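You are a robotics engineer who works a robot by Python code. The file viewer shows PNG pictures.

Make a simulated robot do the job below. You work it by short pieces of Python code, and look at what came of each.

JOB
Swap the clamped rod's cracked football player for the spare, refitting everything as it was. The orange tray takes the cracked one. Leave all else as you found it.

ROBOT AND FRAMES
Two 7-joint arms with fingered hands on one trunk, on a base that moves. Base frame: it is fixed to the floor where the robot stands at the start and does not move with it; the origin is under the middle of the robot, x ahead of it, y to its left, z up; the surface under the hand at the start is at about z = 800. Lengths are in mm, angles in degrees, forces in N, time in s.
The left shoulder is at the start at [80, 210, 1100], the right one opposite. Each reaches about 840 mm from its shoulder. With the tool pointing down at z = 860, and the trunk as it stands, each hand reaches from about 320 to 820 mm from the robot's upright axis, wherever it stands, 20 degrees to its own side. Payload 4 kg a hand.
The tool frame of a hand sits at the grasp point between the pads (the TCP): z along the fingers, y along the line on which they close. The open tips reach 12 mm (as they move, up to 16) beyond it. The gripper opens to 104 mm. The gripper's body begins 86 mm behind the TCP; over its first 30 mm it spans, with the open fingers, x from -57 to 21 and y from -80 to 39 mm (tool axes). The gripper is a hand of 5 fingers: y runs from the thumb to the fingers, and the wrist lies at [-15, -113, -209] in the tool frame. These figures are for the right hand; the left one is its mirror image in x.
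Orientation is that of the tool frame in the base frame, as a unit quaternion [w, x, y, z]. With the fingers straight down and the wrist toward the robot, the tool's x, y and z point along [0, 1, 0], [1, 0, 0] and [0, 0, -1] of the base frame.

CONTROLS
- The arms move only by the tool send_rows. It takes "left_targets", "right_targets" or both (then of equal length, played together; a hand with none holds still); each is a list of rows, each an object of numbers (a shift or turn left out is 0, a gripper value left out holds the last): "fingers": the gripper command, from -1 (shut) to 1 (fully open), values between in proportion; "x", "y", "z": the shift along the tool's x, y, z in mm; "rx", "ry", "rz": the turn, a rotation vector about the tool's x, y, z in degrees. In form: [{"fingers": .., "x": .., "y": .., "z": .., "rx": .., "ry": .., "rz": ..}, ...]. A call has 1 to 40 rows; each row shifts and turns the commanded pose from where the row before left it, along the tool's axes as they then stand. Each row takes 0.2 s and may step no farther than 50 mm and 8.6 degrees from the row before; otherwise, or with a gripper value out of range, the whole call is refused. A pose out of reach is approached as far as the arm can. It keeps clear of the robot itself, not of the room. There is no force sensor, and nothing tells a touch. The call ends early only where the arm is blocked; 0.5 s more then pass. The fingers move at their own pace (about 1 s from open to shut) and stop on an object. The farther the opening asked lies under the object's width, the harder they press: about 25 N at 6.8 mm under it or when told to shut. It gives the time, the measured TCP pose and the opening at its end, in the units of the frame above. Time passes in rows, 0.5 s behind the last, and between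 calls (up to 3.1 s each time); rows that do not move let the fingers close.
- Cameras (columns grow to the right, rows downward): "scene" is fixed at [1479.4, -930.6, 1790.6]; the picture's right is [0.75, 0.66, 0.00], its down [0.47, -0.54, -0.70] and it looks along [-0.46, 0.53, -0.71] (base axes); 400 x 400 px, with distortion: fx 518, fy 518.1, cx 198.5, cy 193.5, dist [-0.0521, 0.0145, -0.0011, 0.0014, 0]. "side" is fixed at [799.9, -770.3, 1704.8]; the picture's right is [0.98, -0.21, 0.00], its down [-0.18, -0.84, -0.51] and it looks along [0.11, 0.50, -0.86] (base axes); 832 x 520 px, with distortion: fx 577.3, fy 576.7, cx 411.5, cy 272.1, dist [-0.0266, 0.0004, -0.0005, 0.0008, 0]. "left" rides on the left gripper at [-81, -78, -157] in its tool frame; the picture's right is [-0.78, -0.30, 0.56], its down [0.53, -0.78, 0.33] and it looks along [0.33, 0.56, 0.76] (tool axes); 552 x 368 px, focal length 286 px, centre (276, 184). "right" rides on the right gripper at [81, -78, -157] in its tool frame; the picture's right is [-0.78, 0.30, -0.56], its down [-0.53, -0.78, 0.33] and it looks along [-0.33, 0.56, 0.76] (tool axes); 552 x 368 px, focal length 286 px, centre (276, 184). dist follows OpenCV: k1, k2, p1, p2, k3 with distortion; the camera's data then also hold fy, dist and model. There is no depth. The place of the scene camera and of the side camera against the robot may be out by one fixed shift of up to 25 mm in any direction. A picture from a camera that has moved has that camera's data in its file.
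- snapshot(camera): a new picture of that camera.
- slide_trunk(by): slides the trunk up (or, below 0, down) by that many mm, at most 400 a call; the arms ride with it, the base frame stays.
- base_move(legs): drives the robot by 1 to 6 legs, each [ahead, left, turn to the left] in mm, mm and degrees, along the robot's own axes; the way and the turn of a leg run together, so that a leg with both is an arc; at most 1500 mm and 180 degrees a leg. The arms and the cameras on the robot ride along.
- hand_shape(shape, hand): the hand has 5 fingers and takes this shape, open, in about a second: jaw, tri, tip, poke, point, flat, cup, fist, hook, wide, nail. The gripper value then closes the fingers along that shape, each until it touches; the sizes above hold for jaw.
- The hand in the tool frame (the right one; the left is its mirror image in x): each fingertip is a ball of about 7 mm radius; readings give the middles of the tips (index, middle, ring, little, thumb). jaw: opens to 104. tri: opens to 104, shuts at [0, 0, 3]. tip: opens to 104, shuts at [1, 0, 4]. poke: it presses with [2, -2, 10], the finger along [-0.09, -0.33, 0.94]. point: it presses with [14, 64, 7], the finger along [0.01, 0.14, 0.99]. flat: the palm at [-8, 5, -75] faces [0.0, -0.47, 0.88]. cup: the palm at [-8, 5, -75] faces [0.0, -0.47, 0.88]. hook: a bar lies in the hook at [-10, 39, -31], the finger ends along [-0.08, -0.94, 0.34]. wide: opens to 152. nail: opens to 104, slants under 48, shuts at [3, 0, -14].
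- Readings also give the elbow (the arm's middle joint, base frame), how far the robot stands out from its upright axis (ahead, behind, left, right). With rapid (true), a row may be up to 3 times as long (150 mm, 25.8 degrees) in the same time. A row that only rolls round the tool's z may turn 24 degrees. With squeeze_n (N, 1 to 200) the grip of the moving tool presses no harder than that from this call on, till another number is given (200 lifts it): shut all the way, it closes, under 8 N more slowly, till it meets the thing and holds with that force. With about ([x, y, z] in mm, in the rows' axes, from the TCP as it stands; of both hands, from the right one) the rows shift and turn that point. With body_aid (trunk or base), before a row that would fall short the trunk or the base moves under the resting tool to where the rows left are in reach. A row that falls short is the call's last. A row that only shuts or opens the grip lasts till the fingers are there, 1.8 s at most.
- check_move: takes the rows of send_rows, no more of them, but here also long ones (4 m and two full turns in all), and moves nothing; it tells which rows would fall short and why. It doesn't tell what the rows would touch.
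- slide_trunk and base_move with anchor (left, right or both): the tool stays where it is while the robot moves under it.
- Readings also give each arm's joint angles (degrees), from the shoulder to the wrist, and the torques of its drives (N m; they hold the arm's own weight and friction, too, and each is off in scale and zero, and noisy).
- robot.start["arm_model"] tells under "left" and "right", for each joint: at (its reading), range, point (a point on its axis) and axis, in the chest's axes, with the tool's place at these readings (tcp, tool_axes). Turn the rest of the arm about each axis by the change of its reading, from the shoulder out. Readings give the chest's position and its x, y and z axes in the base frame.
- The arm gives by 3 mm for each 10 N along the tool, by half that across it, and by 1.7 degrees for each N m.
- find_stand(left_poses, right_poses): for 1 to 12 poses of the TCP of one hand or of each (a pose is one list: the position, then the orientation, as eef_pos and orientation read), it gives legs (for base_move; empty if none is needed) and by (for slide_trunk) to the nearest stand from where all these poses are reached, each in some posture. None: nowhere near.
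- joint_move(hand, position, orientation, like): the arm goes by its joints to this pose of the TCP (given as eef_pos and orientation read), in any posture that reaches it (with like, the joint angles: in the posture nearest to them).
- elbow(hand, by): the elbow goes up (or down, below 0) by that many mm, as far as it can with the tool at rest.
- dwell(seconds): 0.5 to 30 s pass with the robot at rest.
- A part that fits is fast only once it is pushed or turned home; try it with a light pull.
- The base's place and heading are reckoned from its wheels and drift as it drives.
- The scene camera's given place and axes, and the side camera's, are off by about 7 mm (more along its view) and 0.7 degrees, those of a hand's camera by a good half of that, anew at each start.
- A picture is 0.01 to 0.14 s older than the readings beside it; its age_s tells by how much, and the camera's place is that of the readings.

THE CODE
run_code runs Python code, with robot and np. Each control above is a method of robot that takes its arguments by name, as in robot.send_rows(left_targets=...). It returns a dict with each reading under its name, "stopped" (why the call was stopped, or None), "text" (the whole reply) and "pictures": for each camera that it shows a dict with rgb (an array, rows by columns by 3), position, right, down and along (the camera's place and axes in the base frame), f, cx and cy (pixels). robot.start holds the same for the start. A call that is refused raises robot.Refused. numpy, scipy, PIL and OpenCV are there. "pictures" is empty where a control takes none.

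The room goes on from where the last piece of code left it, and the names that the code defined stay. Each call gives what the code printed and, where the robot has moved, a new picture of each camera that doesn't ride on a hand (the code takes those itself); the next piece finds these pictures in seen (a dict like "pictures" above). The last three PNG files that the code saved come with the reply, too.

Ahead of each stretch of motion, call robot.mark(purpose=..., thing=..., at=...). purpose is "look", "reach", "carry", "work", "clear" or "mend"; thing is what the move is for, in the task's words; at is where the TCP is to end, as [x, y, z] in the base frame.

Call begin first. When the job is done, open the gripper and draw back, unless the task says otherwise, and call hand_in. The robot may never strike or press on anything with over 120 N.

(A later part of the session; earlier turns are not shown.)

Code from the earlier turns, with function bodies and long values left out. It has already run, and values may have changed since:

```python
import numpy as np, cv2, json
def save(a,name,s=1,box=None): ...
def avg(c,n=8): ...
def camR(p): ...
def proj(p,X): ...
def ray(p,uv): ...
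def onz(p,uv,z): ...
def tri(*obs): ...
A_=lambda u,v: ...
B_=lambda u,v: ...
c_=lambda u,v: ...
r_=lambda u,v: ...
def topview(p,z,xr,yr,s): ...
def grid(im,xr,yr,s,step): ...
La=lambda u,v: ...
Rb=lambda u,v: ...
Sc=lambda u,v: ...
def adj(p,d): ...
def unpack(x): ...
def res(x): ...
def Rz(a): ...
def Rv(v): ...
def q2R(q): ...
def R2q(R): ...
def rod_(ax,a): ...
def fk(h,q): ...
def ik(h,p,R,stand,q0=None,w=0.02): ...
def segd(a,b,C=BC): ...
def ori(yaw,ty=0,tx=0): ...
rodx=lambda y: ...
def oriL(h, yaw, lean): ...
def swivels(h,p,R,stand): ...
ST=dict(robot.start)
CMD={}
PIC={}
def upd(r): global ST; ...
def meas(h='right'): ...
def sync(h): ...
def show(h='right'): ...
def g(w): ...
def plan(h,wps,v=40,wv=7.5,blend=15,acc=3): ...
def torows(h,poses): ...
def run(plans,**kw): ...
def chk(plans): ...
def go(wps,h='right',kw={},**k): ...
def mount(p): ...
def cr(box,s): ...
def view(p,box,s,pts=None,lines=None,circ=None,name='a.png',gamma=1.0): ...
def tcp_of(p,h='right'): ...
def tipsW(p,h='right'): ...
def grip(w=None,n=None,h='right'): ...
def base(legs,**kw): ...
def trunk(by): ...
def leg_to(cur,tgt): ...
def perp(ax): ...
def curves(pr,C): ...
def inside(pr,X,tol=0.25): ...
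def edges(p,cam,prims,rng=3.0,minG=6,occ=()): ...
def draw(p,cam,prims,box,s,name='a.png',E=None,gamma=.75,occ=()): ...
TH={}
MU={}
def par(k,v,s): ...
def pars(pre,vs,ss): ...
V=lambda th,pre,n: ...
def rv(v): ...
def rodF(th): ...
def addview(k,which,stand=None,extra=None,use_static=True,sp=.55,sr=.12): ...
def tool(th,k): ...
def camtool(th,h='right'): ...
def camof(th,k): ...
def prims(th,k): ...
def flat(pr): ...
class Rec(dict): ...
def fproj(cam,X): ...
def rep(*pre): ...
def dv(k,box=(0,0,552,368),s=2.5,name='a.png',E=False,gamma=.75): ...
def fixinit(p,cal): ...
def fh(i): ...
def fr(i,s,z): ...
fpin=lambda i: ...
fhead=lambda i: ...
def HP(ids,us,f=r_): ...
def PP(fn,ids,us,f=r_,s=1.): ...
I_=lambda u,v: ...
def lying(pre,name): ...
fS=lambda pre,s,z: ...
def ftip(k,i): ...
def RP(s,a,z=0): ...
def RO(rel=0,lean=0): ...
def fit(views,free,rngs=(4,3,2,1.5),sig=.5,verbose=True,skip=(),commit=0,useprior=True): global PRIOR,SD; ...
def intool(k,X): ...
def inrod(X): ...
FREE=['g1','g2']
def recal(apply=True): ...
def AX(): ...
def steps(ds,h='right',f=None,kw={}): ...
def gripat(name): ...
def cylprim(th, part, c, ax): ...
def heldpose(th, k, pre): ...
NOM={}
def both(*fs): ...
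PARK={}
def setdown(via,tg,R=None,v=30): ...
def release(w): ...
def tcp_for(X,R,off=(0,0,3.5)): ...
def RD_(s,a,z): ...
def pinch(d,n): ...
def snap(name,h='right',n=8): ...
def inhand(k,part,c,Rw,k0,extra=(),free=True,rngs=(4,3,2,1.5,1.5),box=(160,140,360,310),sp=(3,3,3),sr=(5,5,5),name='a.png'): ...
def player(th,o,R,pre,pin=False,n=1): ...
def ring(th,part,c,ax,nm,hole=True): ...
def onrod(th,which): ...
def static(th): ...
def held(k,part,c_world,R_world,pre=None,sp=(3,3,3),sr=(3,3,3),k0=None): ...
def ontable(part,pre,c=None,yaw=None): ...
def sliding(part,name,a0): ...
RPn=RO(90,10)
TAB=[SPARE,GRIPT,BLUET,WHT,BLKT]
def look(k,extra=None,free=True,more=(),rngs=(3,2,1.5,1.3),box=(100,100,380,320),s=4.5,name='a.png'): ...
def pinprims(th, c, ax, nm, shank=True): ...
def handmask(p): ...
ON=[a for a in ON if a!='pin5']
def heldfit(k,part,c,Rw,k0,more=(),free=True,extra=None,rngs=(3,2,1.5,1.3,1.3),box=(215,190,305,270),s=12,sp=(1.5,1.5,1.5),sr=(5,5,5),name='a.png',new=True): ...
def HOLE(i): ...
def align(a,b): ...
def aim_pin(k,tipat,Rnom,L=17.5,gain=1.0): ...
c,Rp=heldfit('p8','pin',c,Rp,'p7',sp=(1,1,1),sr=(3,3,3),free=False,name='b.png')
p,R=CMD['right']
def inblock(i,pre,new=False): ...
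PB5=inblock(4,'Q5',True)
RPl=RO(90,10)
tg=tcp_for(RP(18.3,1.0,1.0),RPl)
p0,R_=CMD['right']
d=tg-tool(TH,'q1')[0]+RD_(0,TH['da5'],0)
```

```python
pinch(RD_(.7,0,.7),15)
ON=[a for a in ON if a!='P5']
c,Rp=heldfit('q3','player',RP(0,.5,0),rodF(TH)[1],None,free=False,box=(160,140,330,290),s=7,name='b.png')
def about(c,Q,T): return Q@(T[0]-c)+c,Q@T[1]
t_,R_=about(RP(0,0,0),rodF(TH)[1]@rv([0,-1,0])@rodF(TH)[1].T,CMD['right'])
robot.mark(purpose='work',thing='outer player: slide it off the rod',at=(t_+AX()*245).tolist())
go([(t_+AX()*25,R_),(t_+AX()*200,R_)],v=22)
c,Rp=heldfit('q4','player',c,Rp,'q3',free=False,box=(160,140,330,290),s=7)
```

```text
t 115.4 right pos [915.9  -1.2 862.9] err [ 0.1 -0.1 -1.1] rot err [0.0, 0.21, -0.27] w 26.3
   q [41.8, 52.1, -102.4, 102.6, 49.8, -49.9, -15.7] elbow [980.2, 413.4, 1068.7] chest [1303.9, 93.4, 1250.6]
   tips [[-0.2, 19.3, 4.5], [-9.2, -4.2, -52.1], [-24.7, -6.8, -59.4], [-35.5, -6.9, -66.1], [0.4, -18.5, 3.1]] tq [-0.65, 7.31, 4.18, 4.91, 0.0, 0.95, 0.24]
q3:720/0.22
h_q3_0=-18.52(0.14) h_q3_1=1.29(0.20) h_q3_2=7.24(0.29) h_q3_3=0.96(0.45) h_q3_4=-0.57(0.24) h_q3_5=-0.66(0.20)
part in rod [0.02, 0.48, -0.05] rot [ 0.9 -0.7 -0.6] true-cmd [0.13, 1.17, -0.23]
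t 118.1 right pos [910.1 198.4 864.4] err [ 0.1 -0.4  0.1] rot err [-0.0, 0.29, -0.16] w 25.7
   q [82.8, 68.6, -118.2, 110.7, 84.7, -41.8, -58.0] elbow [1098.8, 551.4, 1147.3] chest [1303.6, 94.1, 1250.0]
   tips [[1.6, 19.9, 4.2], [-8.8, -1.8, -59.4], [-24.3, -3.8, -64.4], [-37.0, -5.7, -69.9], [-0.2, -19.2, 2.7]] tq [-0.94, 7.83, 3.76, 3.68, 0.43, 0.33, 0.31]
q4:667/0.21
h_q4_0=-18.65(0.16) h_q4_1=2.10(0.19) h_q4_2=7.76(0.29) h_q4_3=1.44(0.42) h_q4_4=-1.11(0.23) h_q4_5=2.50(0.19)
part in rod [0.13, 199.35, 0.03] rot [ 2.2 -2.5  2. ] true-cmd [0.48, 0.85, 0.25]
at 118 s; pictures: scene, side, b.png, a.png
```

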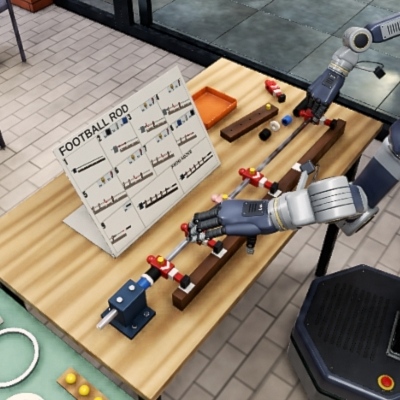

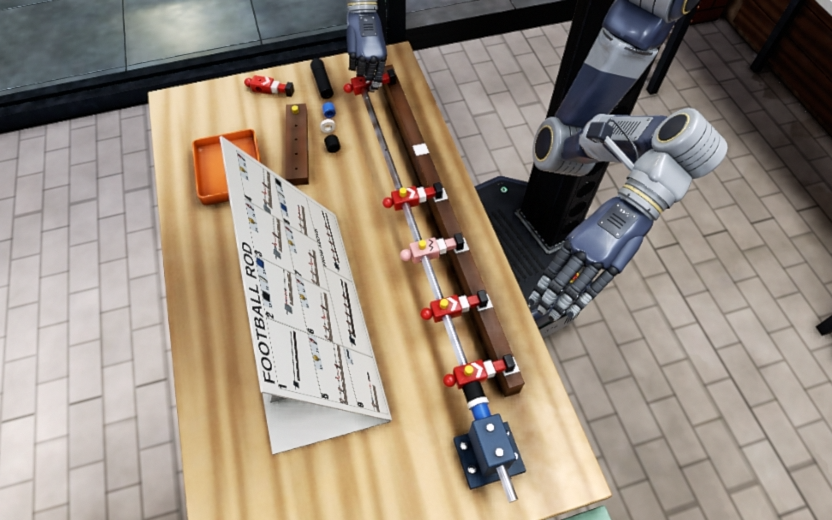

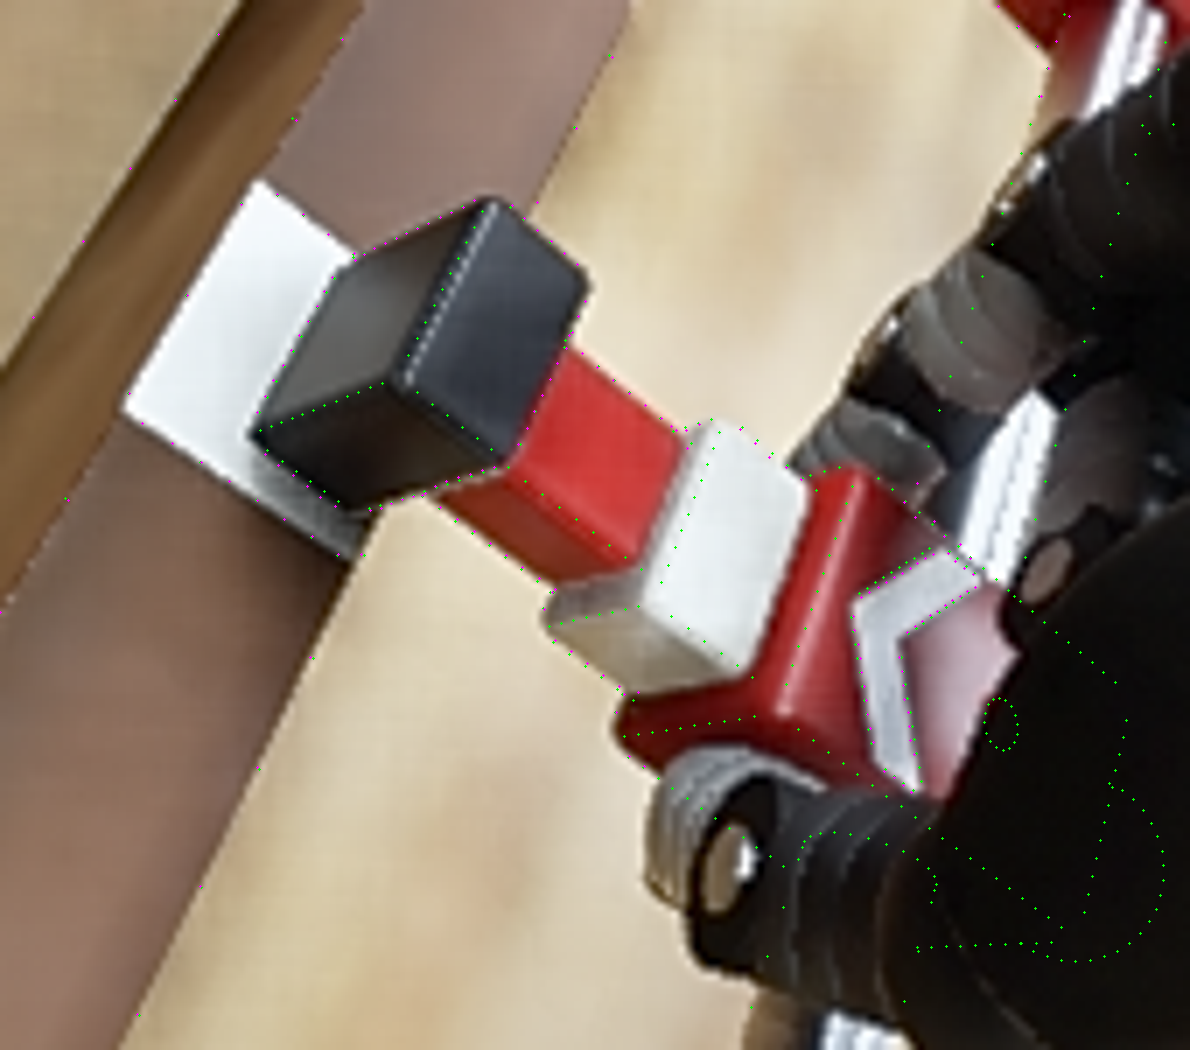

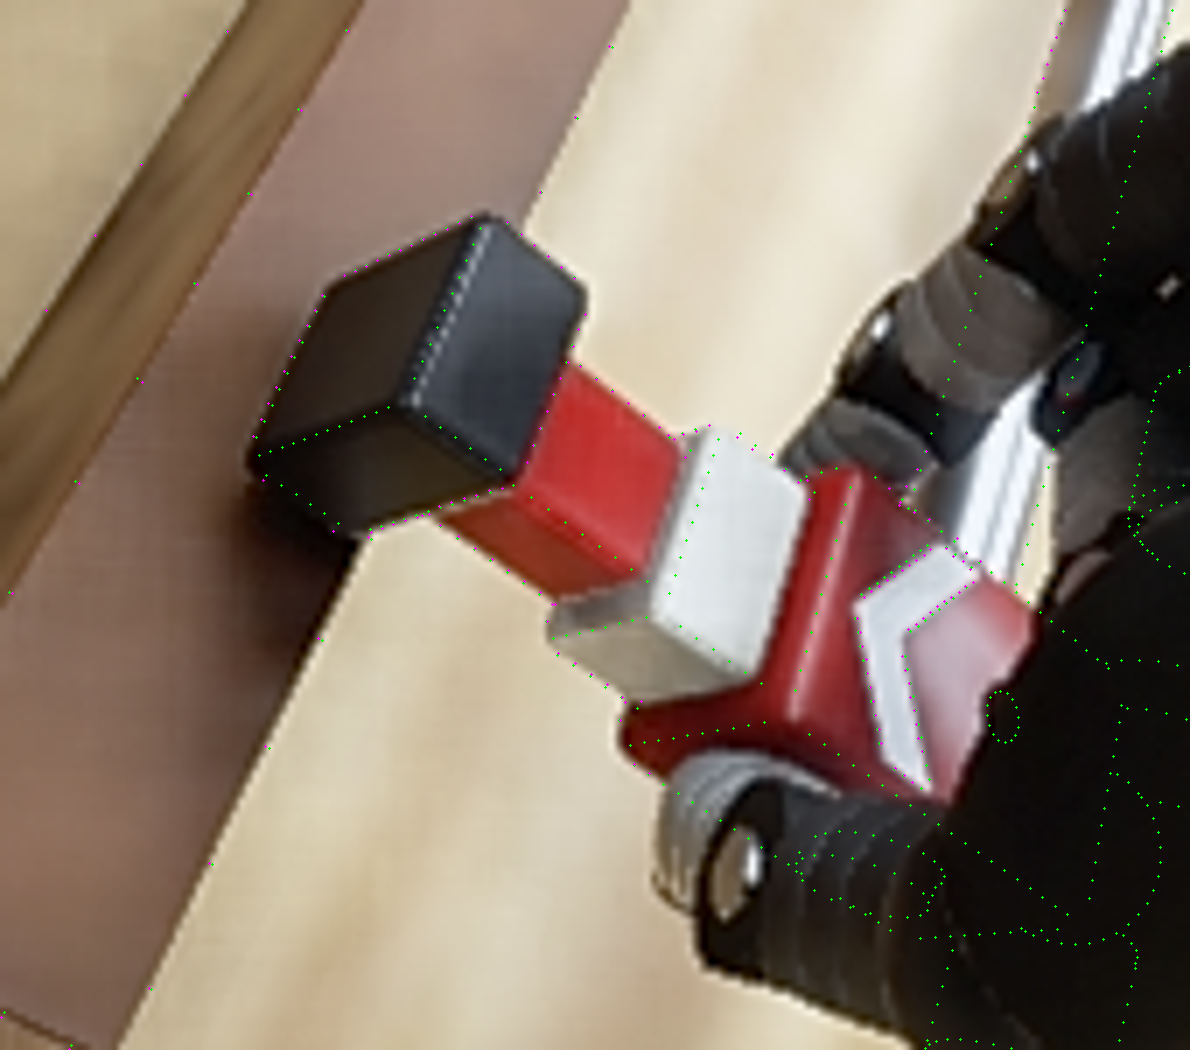

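```python
go([(CMD['right'][0]+AX()*47,None)],v=16)
c,Rp=heldfit('q5','player',c,Rp,'q4',box=(160,140,330,290),s=7)
print('board corner',onz(dict(camof(TH,'w3')),r_(125,208),801),onz(dict(camof(TH,'b1')),(346/2.5-.5,148/2.5-.5),801))
```

```text
t 119.9 right pos [910.4 246.1 863.9] err [ 1.8  0.3 -0.3] rot err [-0.11, 0.29, -0.03] w 26.2
   q [90.5, 70.0, -117.6, 108.7, 93.3, -45.6, -71.2] elbow [1132.6, 560.6, 1155.4] chest [1303.8, 94.3, 1250.0]
   tips [[1.6, 19.9, 4.2], [-8.8, -1.8, -59.4], [-24.3, -3.8, -64.4], [-37.0, -5.7, -69.9], [1.4, -19.1, 3.1]] tq [-0.04, 8.38, 3.62, 4.31, 0.52, 0.5, 0.28]
q5:591/0.20
h_q5_0=-17.90(0.15) h_q5_1=1.48(0.20) h_q5_2=7.82(0.28) h_q5_3=-0.08(0.43) h_q5_4=-0.09(0.24) h_q5_5=-1.78(0.20)
part in rod [1.31, 245.79, -0.52] rot [ 2.2 -2.6  0.2] true-cmd [0.92, -0.32, -0.12]
board corner [768.5 -87.  801. ] [769.9 -85.9 801. ]
at 120 s; pictures: scene, side, a.png
```

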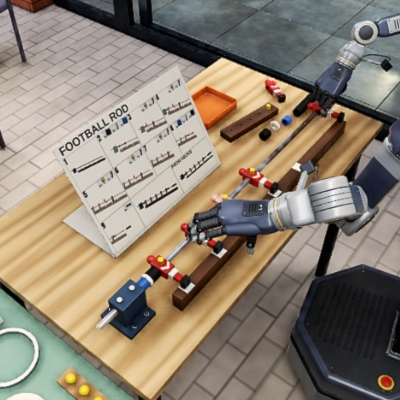

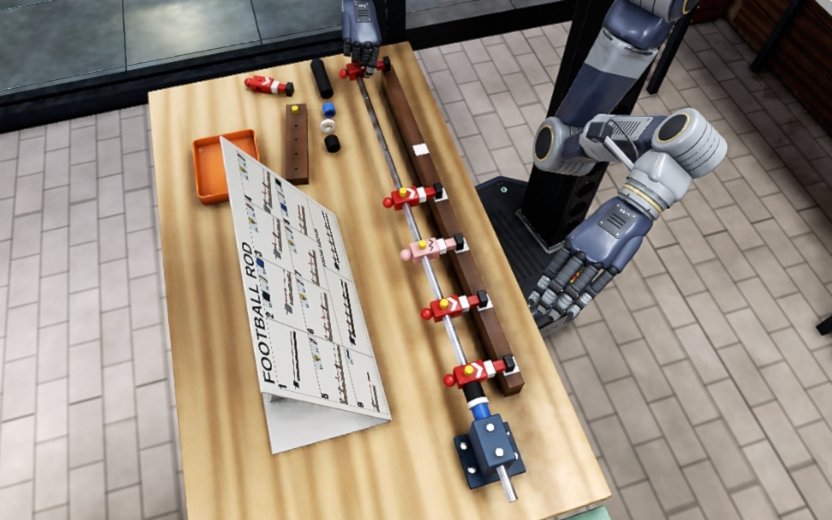

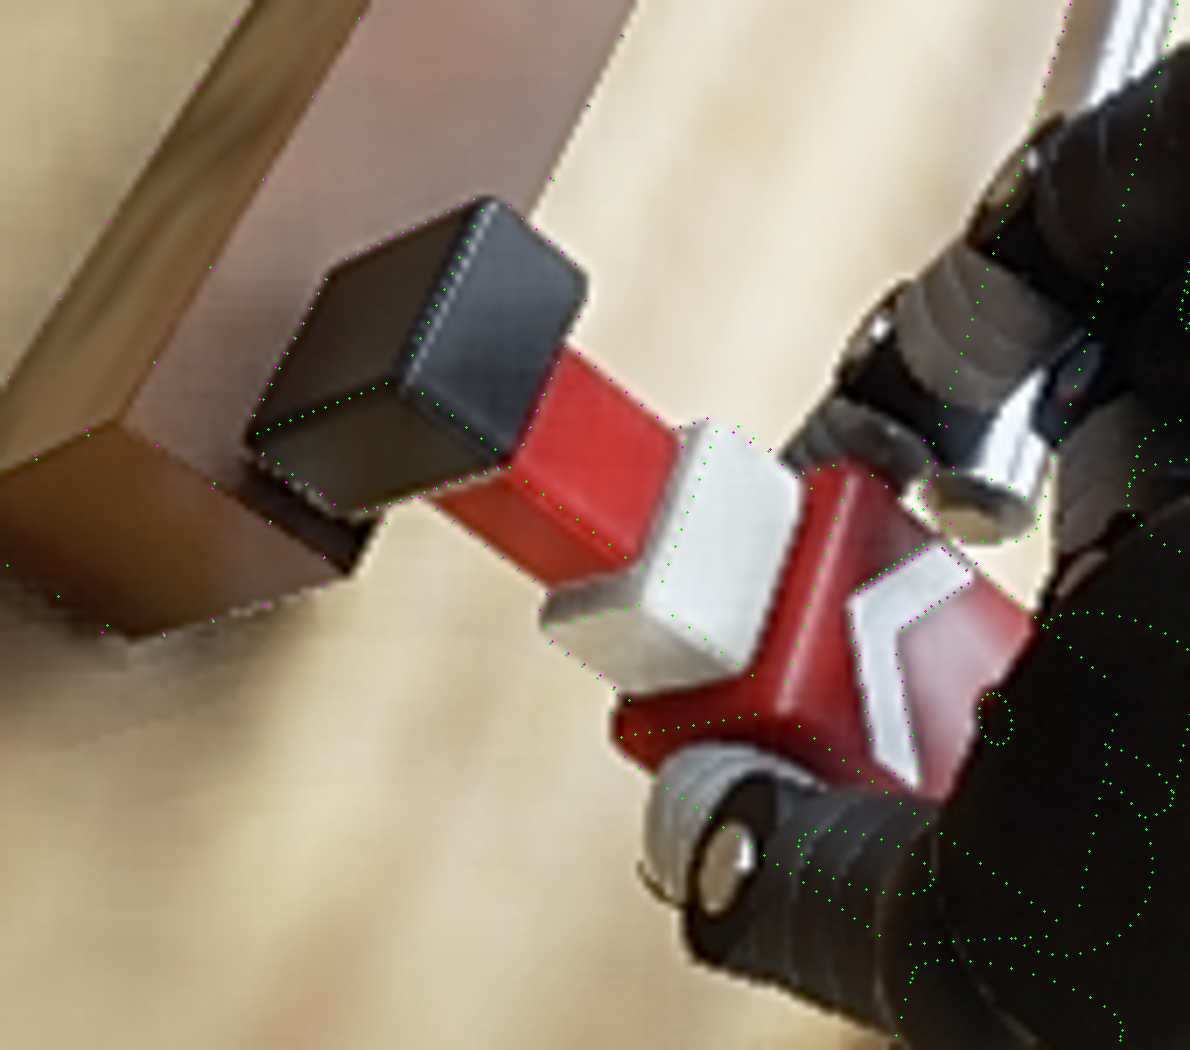

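```python
def aim(k,c,Rp):
    x=V(TH,'h_%s_'%k,6); R=Rp@(NOM['h_%s_'%k]@rv(x[3:])).T; return np.array(c,float)-R@x[:3],R
FLAT=lambda:rodF(TH)[1]@rv([0.6,-0.6,0])
t_,R_=aim('q5',[795,33,TH['tab']+TH['tz']],FLAT())
robot.mark(purpose='carry',thing='outer player',at=t_.tolist())
p0=CMD['right'][0]
setdown([(p0+[-25,0,35],R_),([t_[0]+5,170,900],R_),(t_+[0,4,60],R_)],t_,R_,v=40)
PARK['P5']=[CMD['right'][0].copy(),CMD['right'][1].copy()]
c,Rp=heldfit('q6','player',c,Rp,'q5',free=False,box=(160,140,330,290),s=7,name='b.png')
p,R=CMD['right']; run({'right':[(p,R,g(25)),(p,R,g(31)),(p,R,g(40))]}); show()
pars('S5',[795,33,TH['ryaw']],[3,3,3]); P5T=lying('S5','S5'); TAB.append(P5T)
look('q7',more=('S5*',),box=(0,0,552,368),s=2.5)
```

```text
t 123.7 right pos [815.   35.2 817.9] err [1.  0.1 0.8] rot err [0.08, -0.07, 0.15] w 25.6
   q [40.5, 61.9, -107.9, 81.6, 79.9, -32.0, -42.7] elbow [949.0, 421.2, 1114.5] chest [1303.1, 93.4, 1251.3]
   tips [[-0.3, 19.7, 3.9], [-8.8, -1.8, -59.4], [-24.3, -3.8, -64.4], [-37.0, -5.7, -69.9], [-0.2, -19.1, 1.5]] tq [-0.27, 9.77, 4.64, 3.43, 0.29, 0.92, 0.24]
q6:408/0.19
h_q6_0=-19.35(0.24) h_q6_1=0.85(0.22) h_q6_2=7.93(0.35) h_q6_3=0.06(0.46) h_q6_4=0.97(0.30) h_q6_5=-1.69(0.24)
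part in rod [-101.77, 38.86, -46.64] rot [ 0.6  0.4 -1.5] true-cmd [0.07, 0.14, 0.1]
t 125.2 right pos [814.9  35.5 818.4] err [0.9 0.4 1.3] rot err [0.08, -0.07, 0.15] w 40.5
   q [40.5, 62.0, -107.8, 81.6, 79.9, -32.1, -42.8] elbow [948.6, 418.8, 1113.8] chest [1303.1, 93.4, 1251.3]
   tips [[-0.7, 26.9, 3.4], [-8.8, -4.0, -47.7], [-25.2, -8.6, -57.3], [-35.3, -7.5, -61.6], [-0.2, -27.0, 3.5]] tq [-0.23, 9.78, 4.65, 3.34, 0.2, 0.83, 0.26]
q7:362/0.21
q7 pinch in rod [-82.03, 39.96, -45.64] true-cmd [-0.03, 0.4, 0.58] [-0.07, -0.0, 0.2]
S50=793.63(0.08) S51=33.64(0.14) S52=0.90(0.16)
at 125 s; pictures: scene, side, b.png, a.png
```

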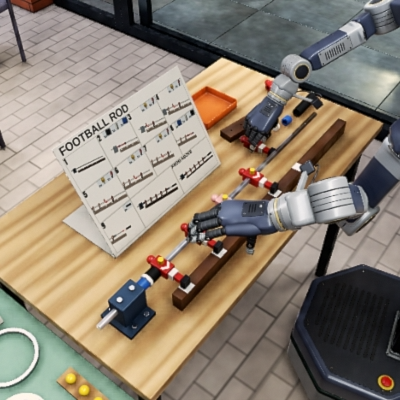

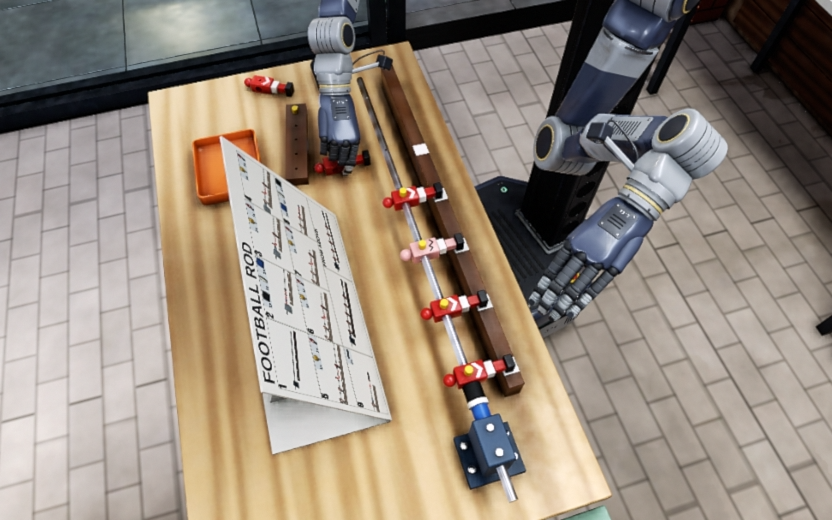

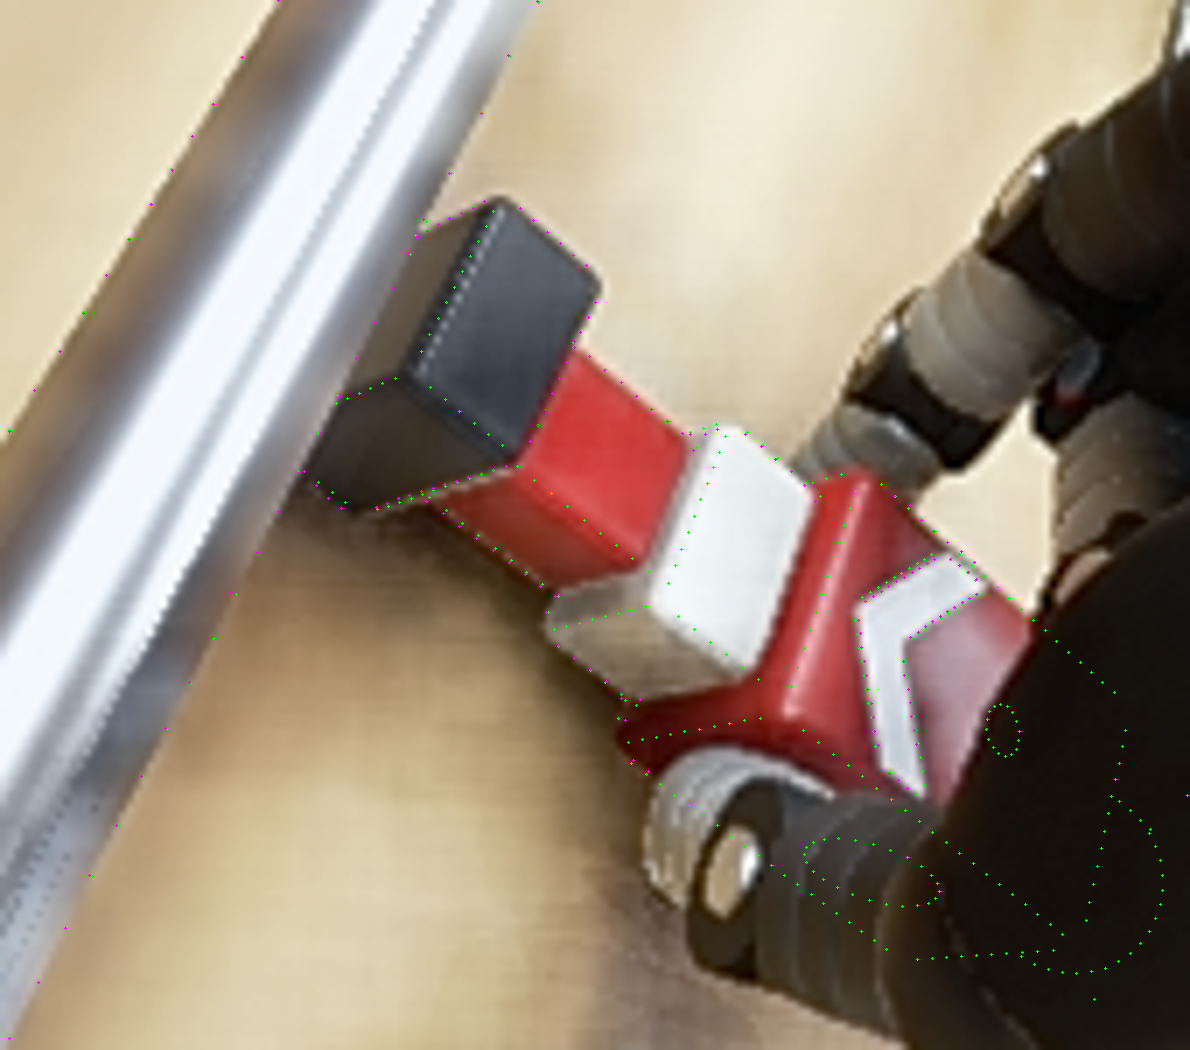

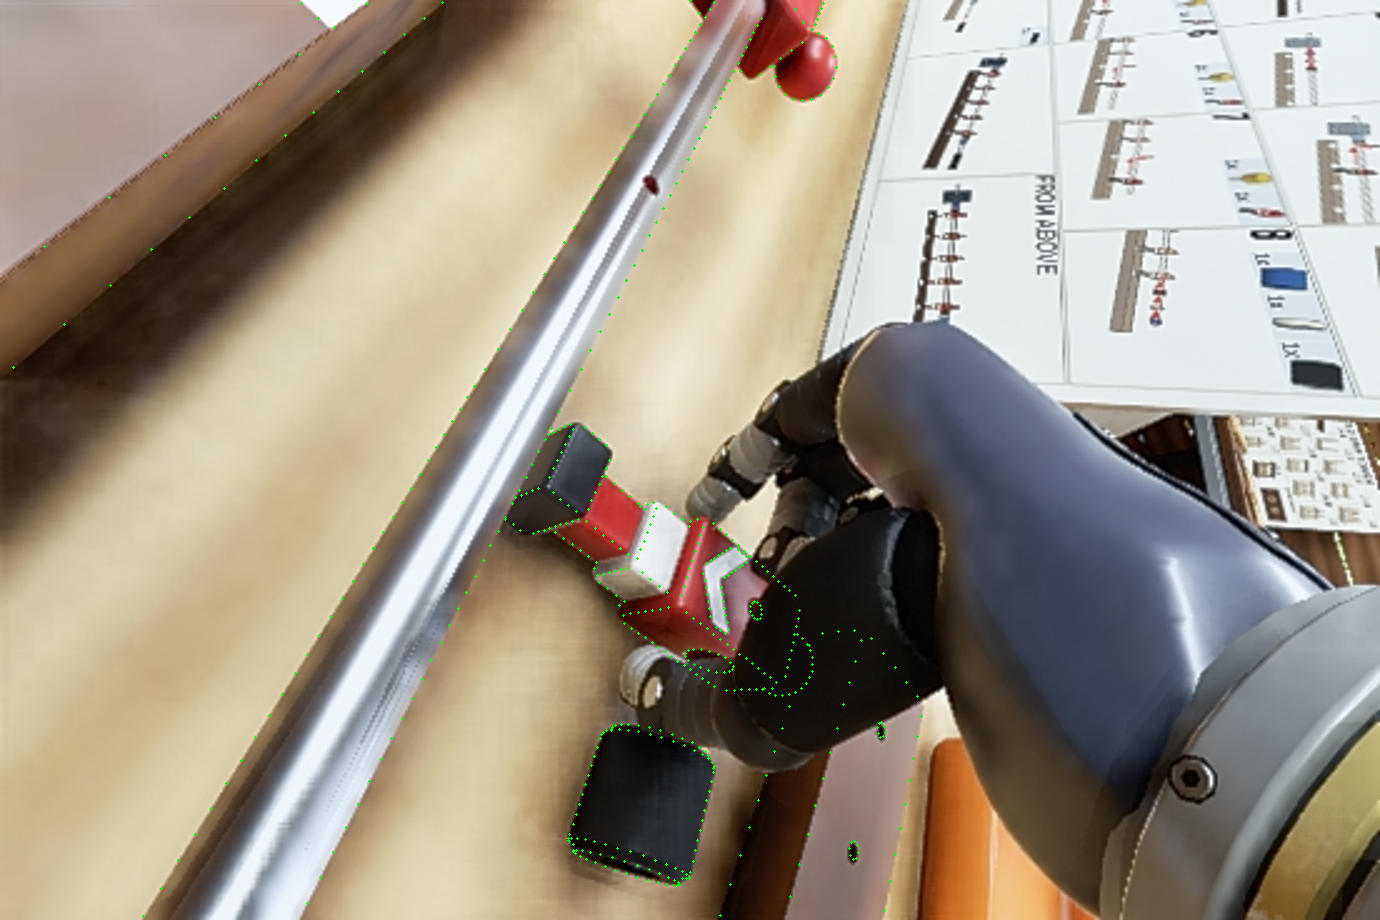

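```python
for i in(3,4,5): par('ha%d'%i,0,.7)
par('rho',2.2,.3)
_static2=static
def static(th):
    P_=_static2(th); O,R=rodF(th)
    for i in(3,4,5): P_['rh%d'%i]=('circ',O+R@[0,(i-5)*th['pitch']+th['ha%d'%i],th['rr']-.15],R[:,2],th['rho'],14)
    return P_
fit(['q7'],['ha5','rho'],rngs=(2,1.5,1.3)); rep('ha5','rho')
for i in(3,4): par('da%d'%i,0,.7); par('dr%d'%i,0,1)
def A_i(i): return (i-5)*TH['pitch']
def to_pin(i,k,via):
    tg=tcp_for(RP(-.6,A_i(i)+.3,21.0),RPn)
    robot.mark(purpose='reach',thing='pin of player %d'%i,at=tg.tolist())
    go(via+[(tg+[0,3,40],RPn,28),(tg+[0,0,14],RPn,24)],v=38)
    look(k+'a',more=('da%d'%i,),name='b.png',box=(140,120,360,320),s=5)
    d=tg+RD_(0,TH['da%d'%i],0)-tool(TH,k+'a')[0]; print('d',d)
    go([(CMD['right'][0]+d,None,22)],v=10)
    look(k+'b',more=('da%d'%i,),box=(140,120,360,320),s=5)
RPn=RO(90,10); p0=CMD['right'][0]
to_pin(4,'r',[(p0+[0,0,40],None,40),(p0+[15,-20,95],RPn,34)])
```

```text
q7:375/0.20
ha5=-0.17(0.15) rho=2.10(0.09)
t 127.7 right pos [ 901.4 -121.6  898.3] err [ 1.5  0.3 -0.1] rot err [0.01, 0.1, -0.15] w 22.1
   q [11.4, 69.8, -98.2, 86.3, 58.5, -44.0, 2.1] elbow [897.9, 293.1, 1145.7] chest [1302.7, 92.4, 1249.9]
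   tips [[-0.3, 18.7, 3.7], [-8.3, -3.9, -47.3], [-24.8, -7.2, -55.0], [-35.7, -7.5, -61.3], [0.3, -18.9, 3.1]] tq [0.2, 11.34, 5.2, 3.13, -0.23, 0.89, 0.27]
ra:763/0.21
ra pinch in rod [0.36, -118.75, 35.74] true-cmd [0.96, 0.95, 0.74] [-0.08, 0.01, -0.18]
da4=0.08(0.09)
d [ -0.9  -0.9 -14.7]
t 128.6 right pos [ 899.7 -123.9  883.6] err [ 0.7 -1.1 -0. ] rot err [-0.1, 0.1, -0.14] w 21.0
   q [10.8, 68.7, -99.7, 84.4, 57.8, -41.9, 1.9] elbow [897.6, 288.2, 1144.1] chest [1303.4, 92.4, 1250.0]
   tips [[-0.3, 18.7, 3.7], [-8.3, -3.9, -47.3], [-24.8, -7.2, -55.0], [-35.7, -7.5, -61.3], [-0.1, -20.2, 2.9]] tq [-0.43, 10.97, 4.79, 2.84, -0.23, 0.92, 0.31]
rb:720/0.21
rb pinch in rod [-0.92, -120.22, 21.66] true-cmd [0.64, 0.36, 1.4] [-0.08, 0.06, -0.14]
da4=0.20(0.09)
at 129 s; pictures: scene, side, b.png, a.png
```

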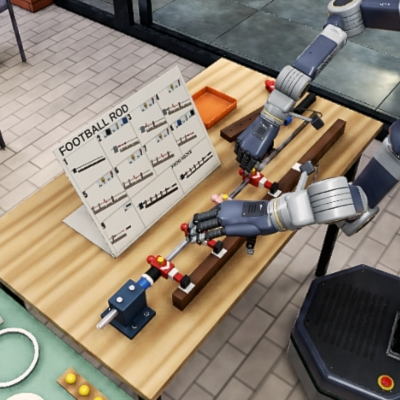

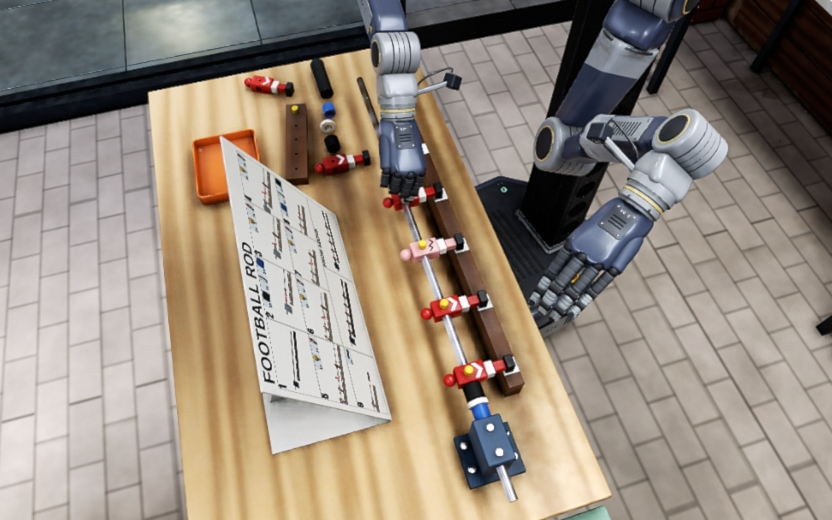

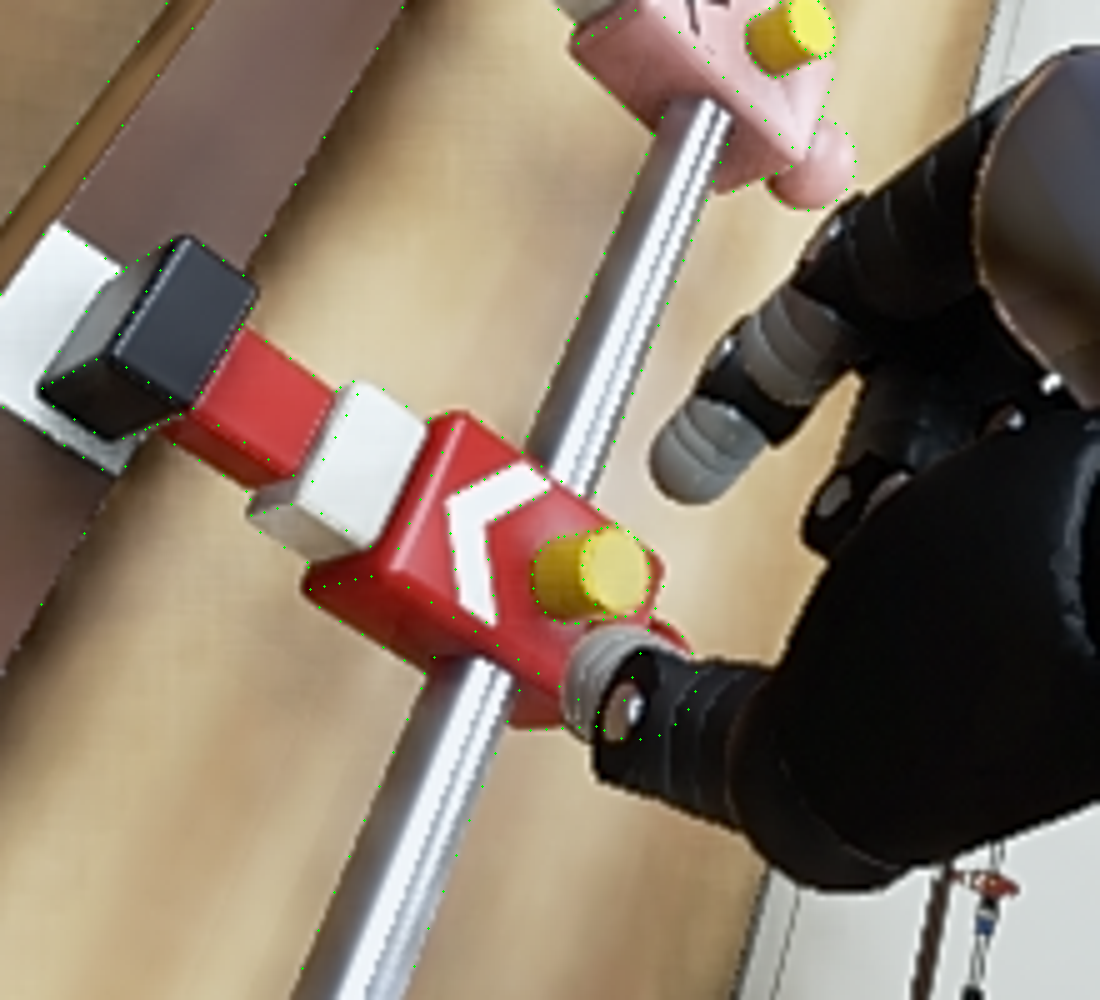

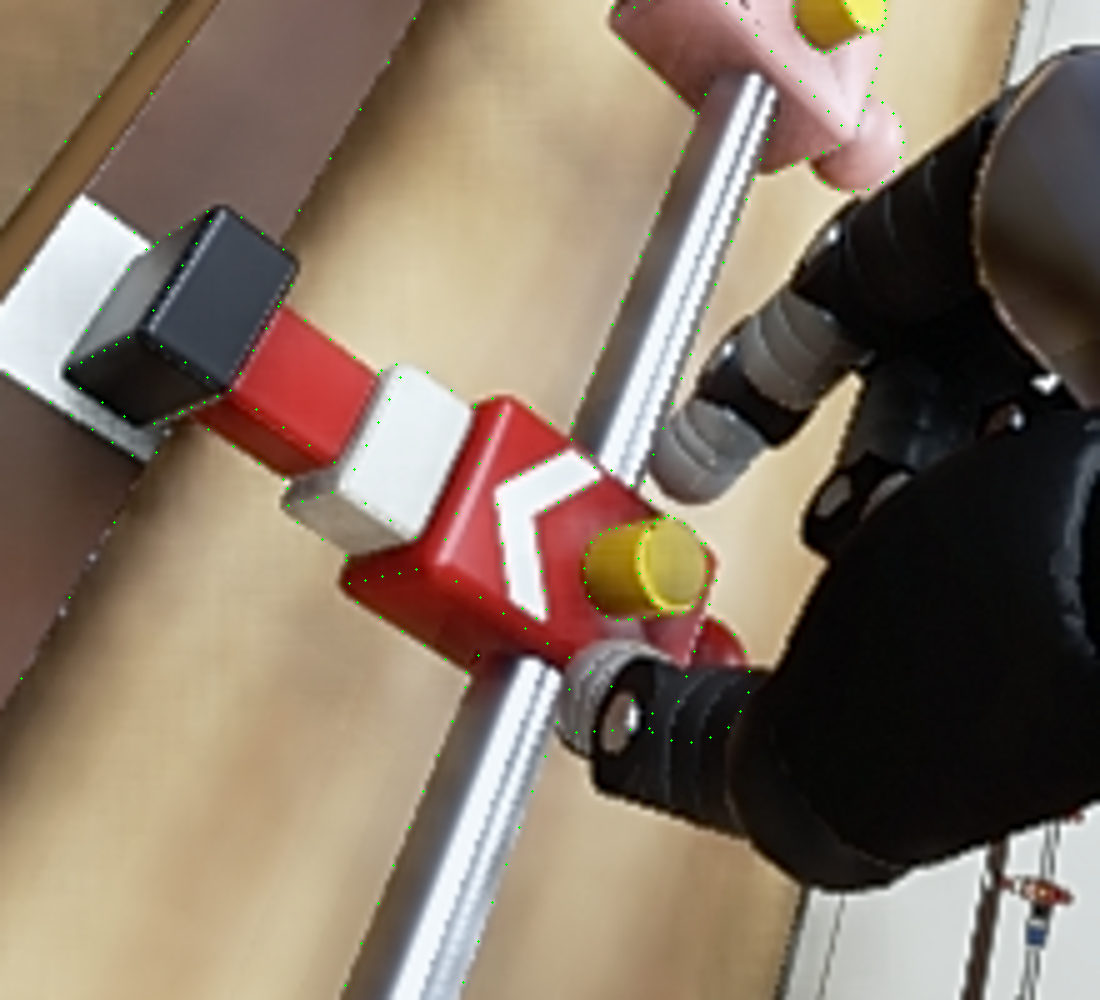

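```python
def pull_pin(i,k,d):
    global ON
    p,R=CMD['right']; p=p+np.array(d,float)
    run({'right':[(p,R,-1.0),(p,R,-1.0)]},squeeze_n=15); show()
    look(k+'c',free=False,name='b.png',box=(200,160,340,290),s=7)
    if not 9<ST['right_gripper_width']<20: print('odd width'); return
    robot.mark(purpose='work',thing='pin of player %d: pull it out'%i,at=(CMD['right'][0]+[0,0,34]).tolist())
    steps([[0,0,d] for d in(1.5,2.5,4,6,8,7,4)])
    ON=[a for a in ON if a!='pin%d'%i]
    return heldfit(k+'d','pin',RP(0,A_i(i),13),rodF(TH)[1],k+'c',more=('da%d'%i,'dr%d'%i))
c,Rp=pull_pin(4,'r',RD_(0,.4,-.5))
```

```text
t 130.1 right pos [ 900.  -124.2  883.5] err [ 1.  -1.8  0.4] rot err [-0.32, 0.09, -0.01] w 7.2
   q [11.0, 68.6, -99.8, 84.4, 57.8, -41.5, 1.6] elbow [896.0, 288.2, 1147.4] chest [1304.3, 93.8, 1250.4]
   tips [[0.1, 12.0, 4.7], [-8.0, -4.0, -52.4], [-24.9, -7.3, -61.0], [-35.5, -8.2, -67.4], [-1.9, -11.3, 1.7]] tq [0.96, 11.22, 3.93, 1.72, -0.1, 0.13, 0.26]
rc:689/0.22
rc pinch in rod [-0.66, -120.51, 21.4] true-cmd [0.89, -0.32, 1.63] [-0.34, 0.01, -0.03]
odd width
Traceback (most recent call last):
  File "code68", line 12, in <module>
    c,Rp=pull_pin(4,'r',RD_(0,.4,-.5))
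    ^^^^
TypeError: cannot unpack non-iterable NoneType object
at 130 s; pictures: scene, side, b.png
```

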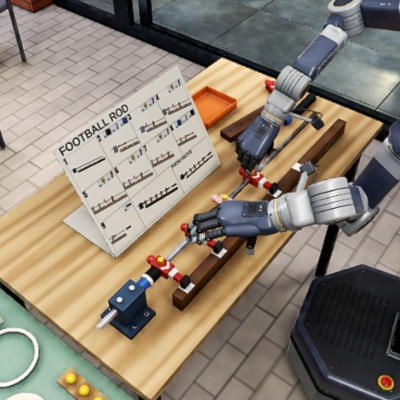

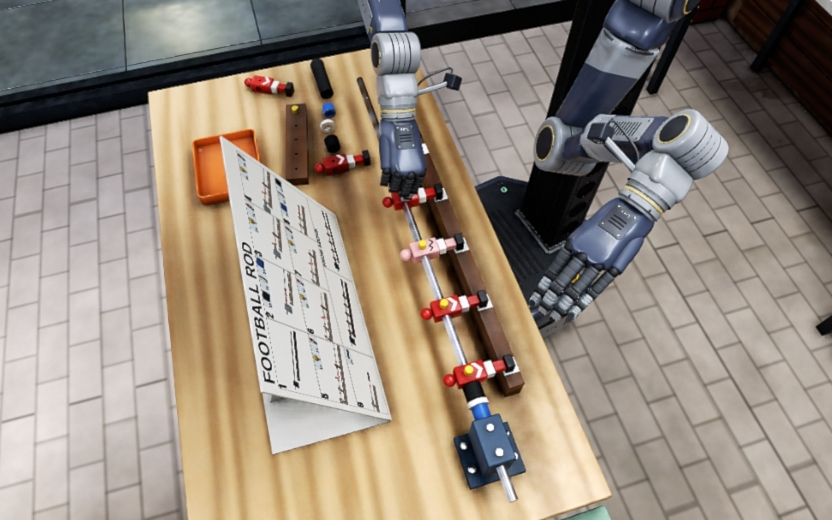

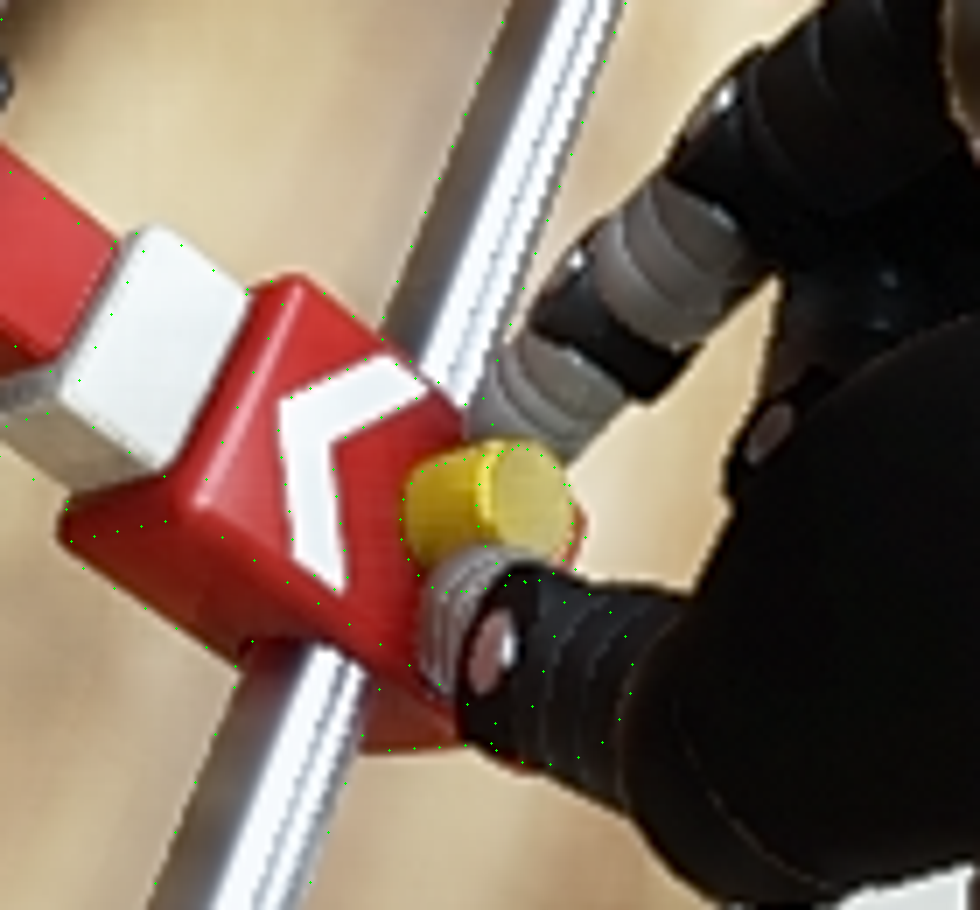

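```python
def lift_pin(i,k):
    global ON
    robot.mark(purpose='work',thing='pin of player %d: pull it out'%i,at=(CMD['right'][0]+[0,0,34]).tolist())
    steps([[0,0,d] for d in(1.5,2.5,4,6,8,7,4)])
    ON=[a for a in ON if a!='pin%d'%i]
    return heldfit(k+'d','pin',RP(0,A_i(i),13),rodF(TH)[1],k+'c',more=('da%d'%i,'dr%d'%i),rngs=(4,3,2,1.5,1.3,1.3))
c,Rp=lift_pin(4,'r')
```

```text
t 132.0 right pos [ 900.2 -122.9  916.4] err [ 1.2 -0.5  0.3] rot err [-0.1, 0.1, -0.14] w 0.0
   q [11.3, 71.8, -96.9, 87.4, 60.3, -45.6, 2.2] elbow [895.1, 287.6, 1160.3] chest [1303.8, 94.2, 1250.4]
   tips [[2.0, 4.2, 4.5], [-8.7, -3.9, -48.1], [-25.1, -7.1, -56.0], [-35.9, -8.2, -62.0], [-0.4, -6.7, 3.2]] tq [-0.65, 11.73, 5.11, 1.96, -0.15, 0.9, 0.23]
rd:801/0.21
da4=-0.08(0.09) dr4=0.90(0.23) h_rd_0=2.41(0.64) h_rd_1=-0.96(0.66) h_rd_2=11.59(1.21) h_rd_3=0.01(2.98) h_rd_4=-0.13(3.10) h_rd_5=0.00(5.00)
part in rod [0.37, -119.18, 45.3] rot [ 0.2 -0.1 -0.1] true-cmd [0.97, 0.06, 0.92]
at 132 s; pictures: scene, side, a.png
```

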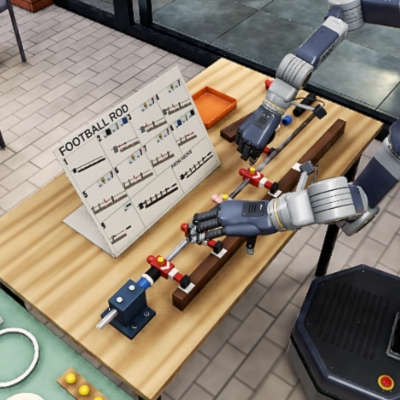

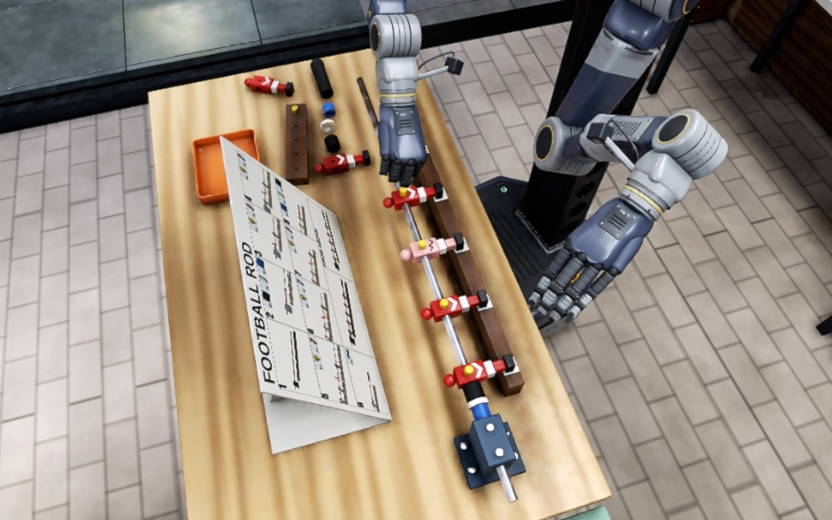

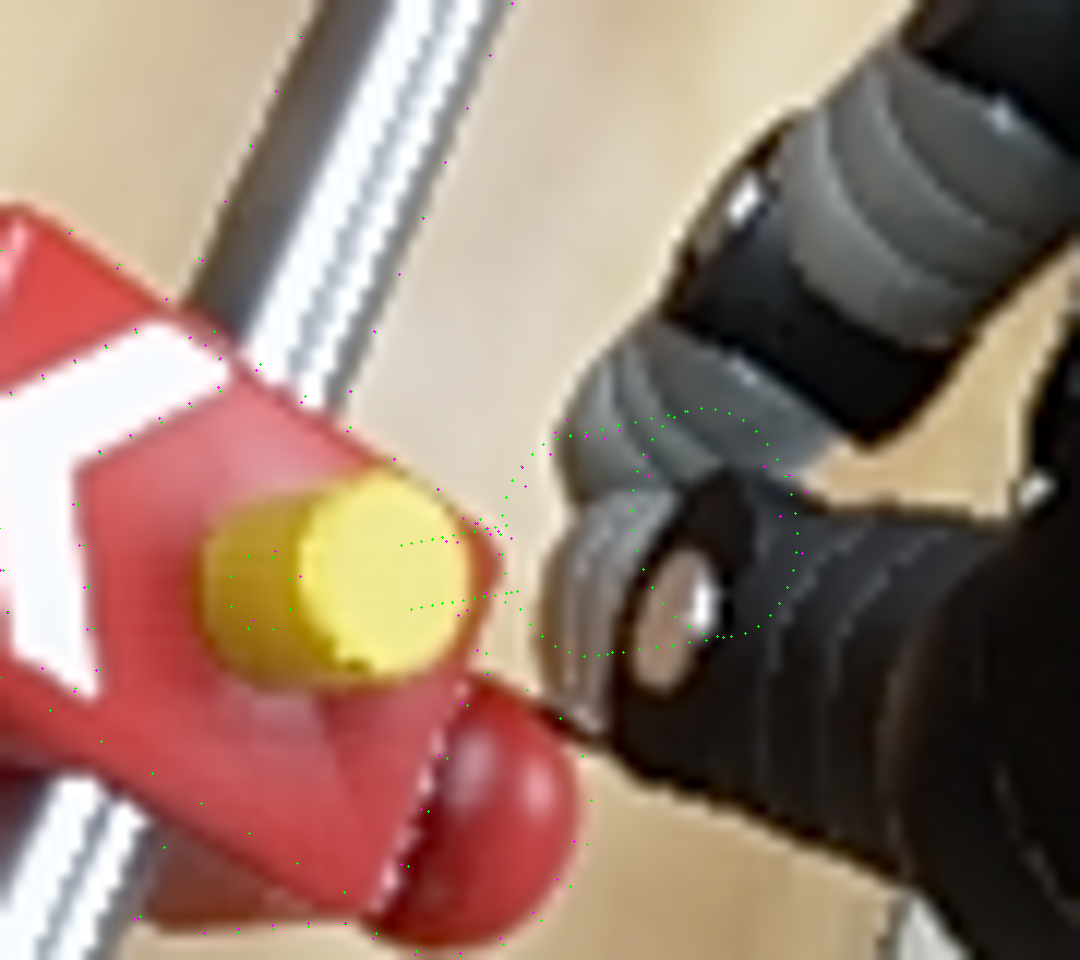

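```python
ON=ON+['pin4']; par('da4',0,.7); par('dr4',0,1); FREE.remove('rd')
RPn=RO(90,10)@rv([-4,0,0])
def pin_tcp(c,h=7.0):   # c: middle of the head's underside; finger centres h above it
    return np.array(c)+[0,0,h]-RPn@[0.4,0.3,3.3]
tg=pin_tcp(RP(0,A_i(4)+.1,12.9))
robot.mark(purpose='mend',thing='pin of player 4: grip it anew',at=tg.tolist())
go([(tg+[0,0,22],RPn,24),(tg+[0,0,8],RPn,24)],v=12)
look('re',more=('da4','dr4'),name='b.png',box=(200,160,340,290),s=7)
d=pin_tcp(RP(0,A_i(4)+TH['da4'],12.9))-tool(TH,'re')[0]; print(d)
go([(CMD['right'][0]+d,None)],v=6)
look('rf',more=('da4','dr4'),box=(200,160,340,290),s=7)
t,R=tool(TH,'rf'); print('tips in rod',[inrod(t+R@PIC['rf']['tips'][i])-[0,A_i(4),0] for i in(0,4)])
```

```text
t 133.3 right pos [ 900.2 -121.3  891.8] err [0.1 0.2 0.7] rot err [0.24, 0.06, 0.17] w 24.5
   q [14.0, 67.5, -99.5, 86.5, 57.6, -38.9, -0.4] elbow [901.8, 303.4, 1141.5] chest [1303.7, 92.2, 1250.5]
   tips [[0.1, 18.8, 3.8], [-8.7, -4.6, -47.8], [-25.1, -7.1, -56.0], [-35.9, -8.2, -62.0], [-0.6, -20.6, 3.3]] tq [-0.39, 11.34, 5.11, 2.75, -0.07, 0.98, 0.29]
re:788/0.24
re pinch in rod [-0.63, -119.36, 28.72] true-cmd [-0.2, 0.24, 0.97] [0.19, 0.02, 0.16]
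da4=-0.05(0.10) dr4=0.64(0.17)
[ 0.2 -0.4 -9. ]
t 134.2 right pos [ 900.2 -124.1  883.1] err [-0.1 -2.2  1. ] rot err [0.48, 0.18, 0.26] w 24.5
   q [13.7, 66.4, -100.0, 85.5, 57.0, -38.1, -0.7] elbow [903.1, 300.7, 1136.3] chest [1303.7, 92.3, 1250.5]
   tips [[0.1, 18.8, 3.8], [-8.7, -4.6, -47.8], [-25.1, -7.1, -56.0], [-35.9, -8.2, -62.0], [-0.6, -20.6, 3.3]] tq [-0.52, 10.66, 4.66, 2.75, -0.17, 0.97, 0.24]
rf:752/0.26
rf pinch in rod [-0.33, -119.77, 19.67] true-cmd [-0.1, 0.22, 0.89] [0.29, -0.02, 0.17]
da4=0.03(0.11) dr4=0.55(0.17)
tips in rod [array([ -0. , -18.6,  20.6]), array([-1.2, 20.8, 18.7])]
at 134 s; pictures: scene, side, b.png, a.png
```

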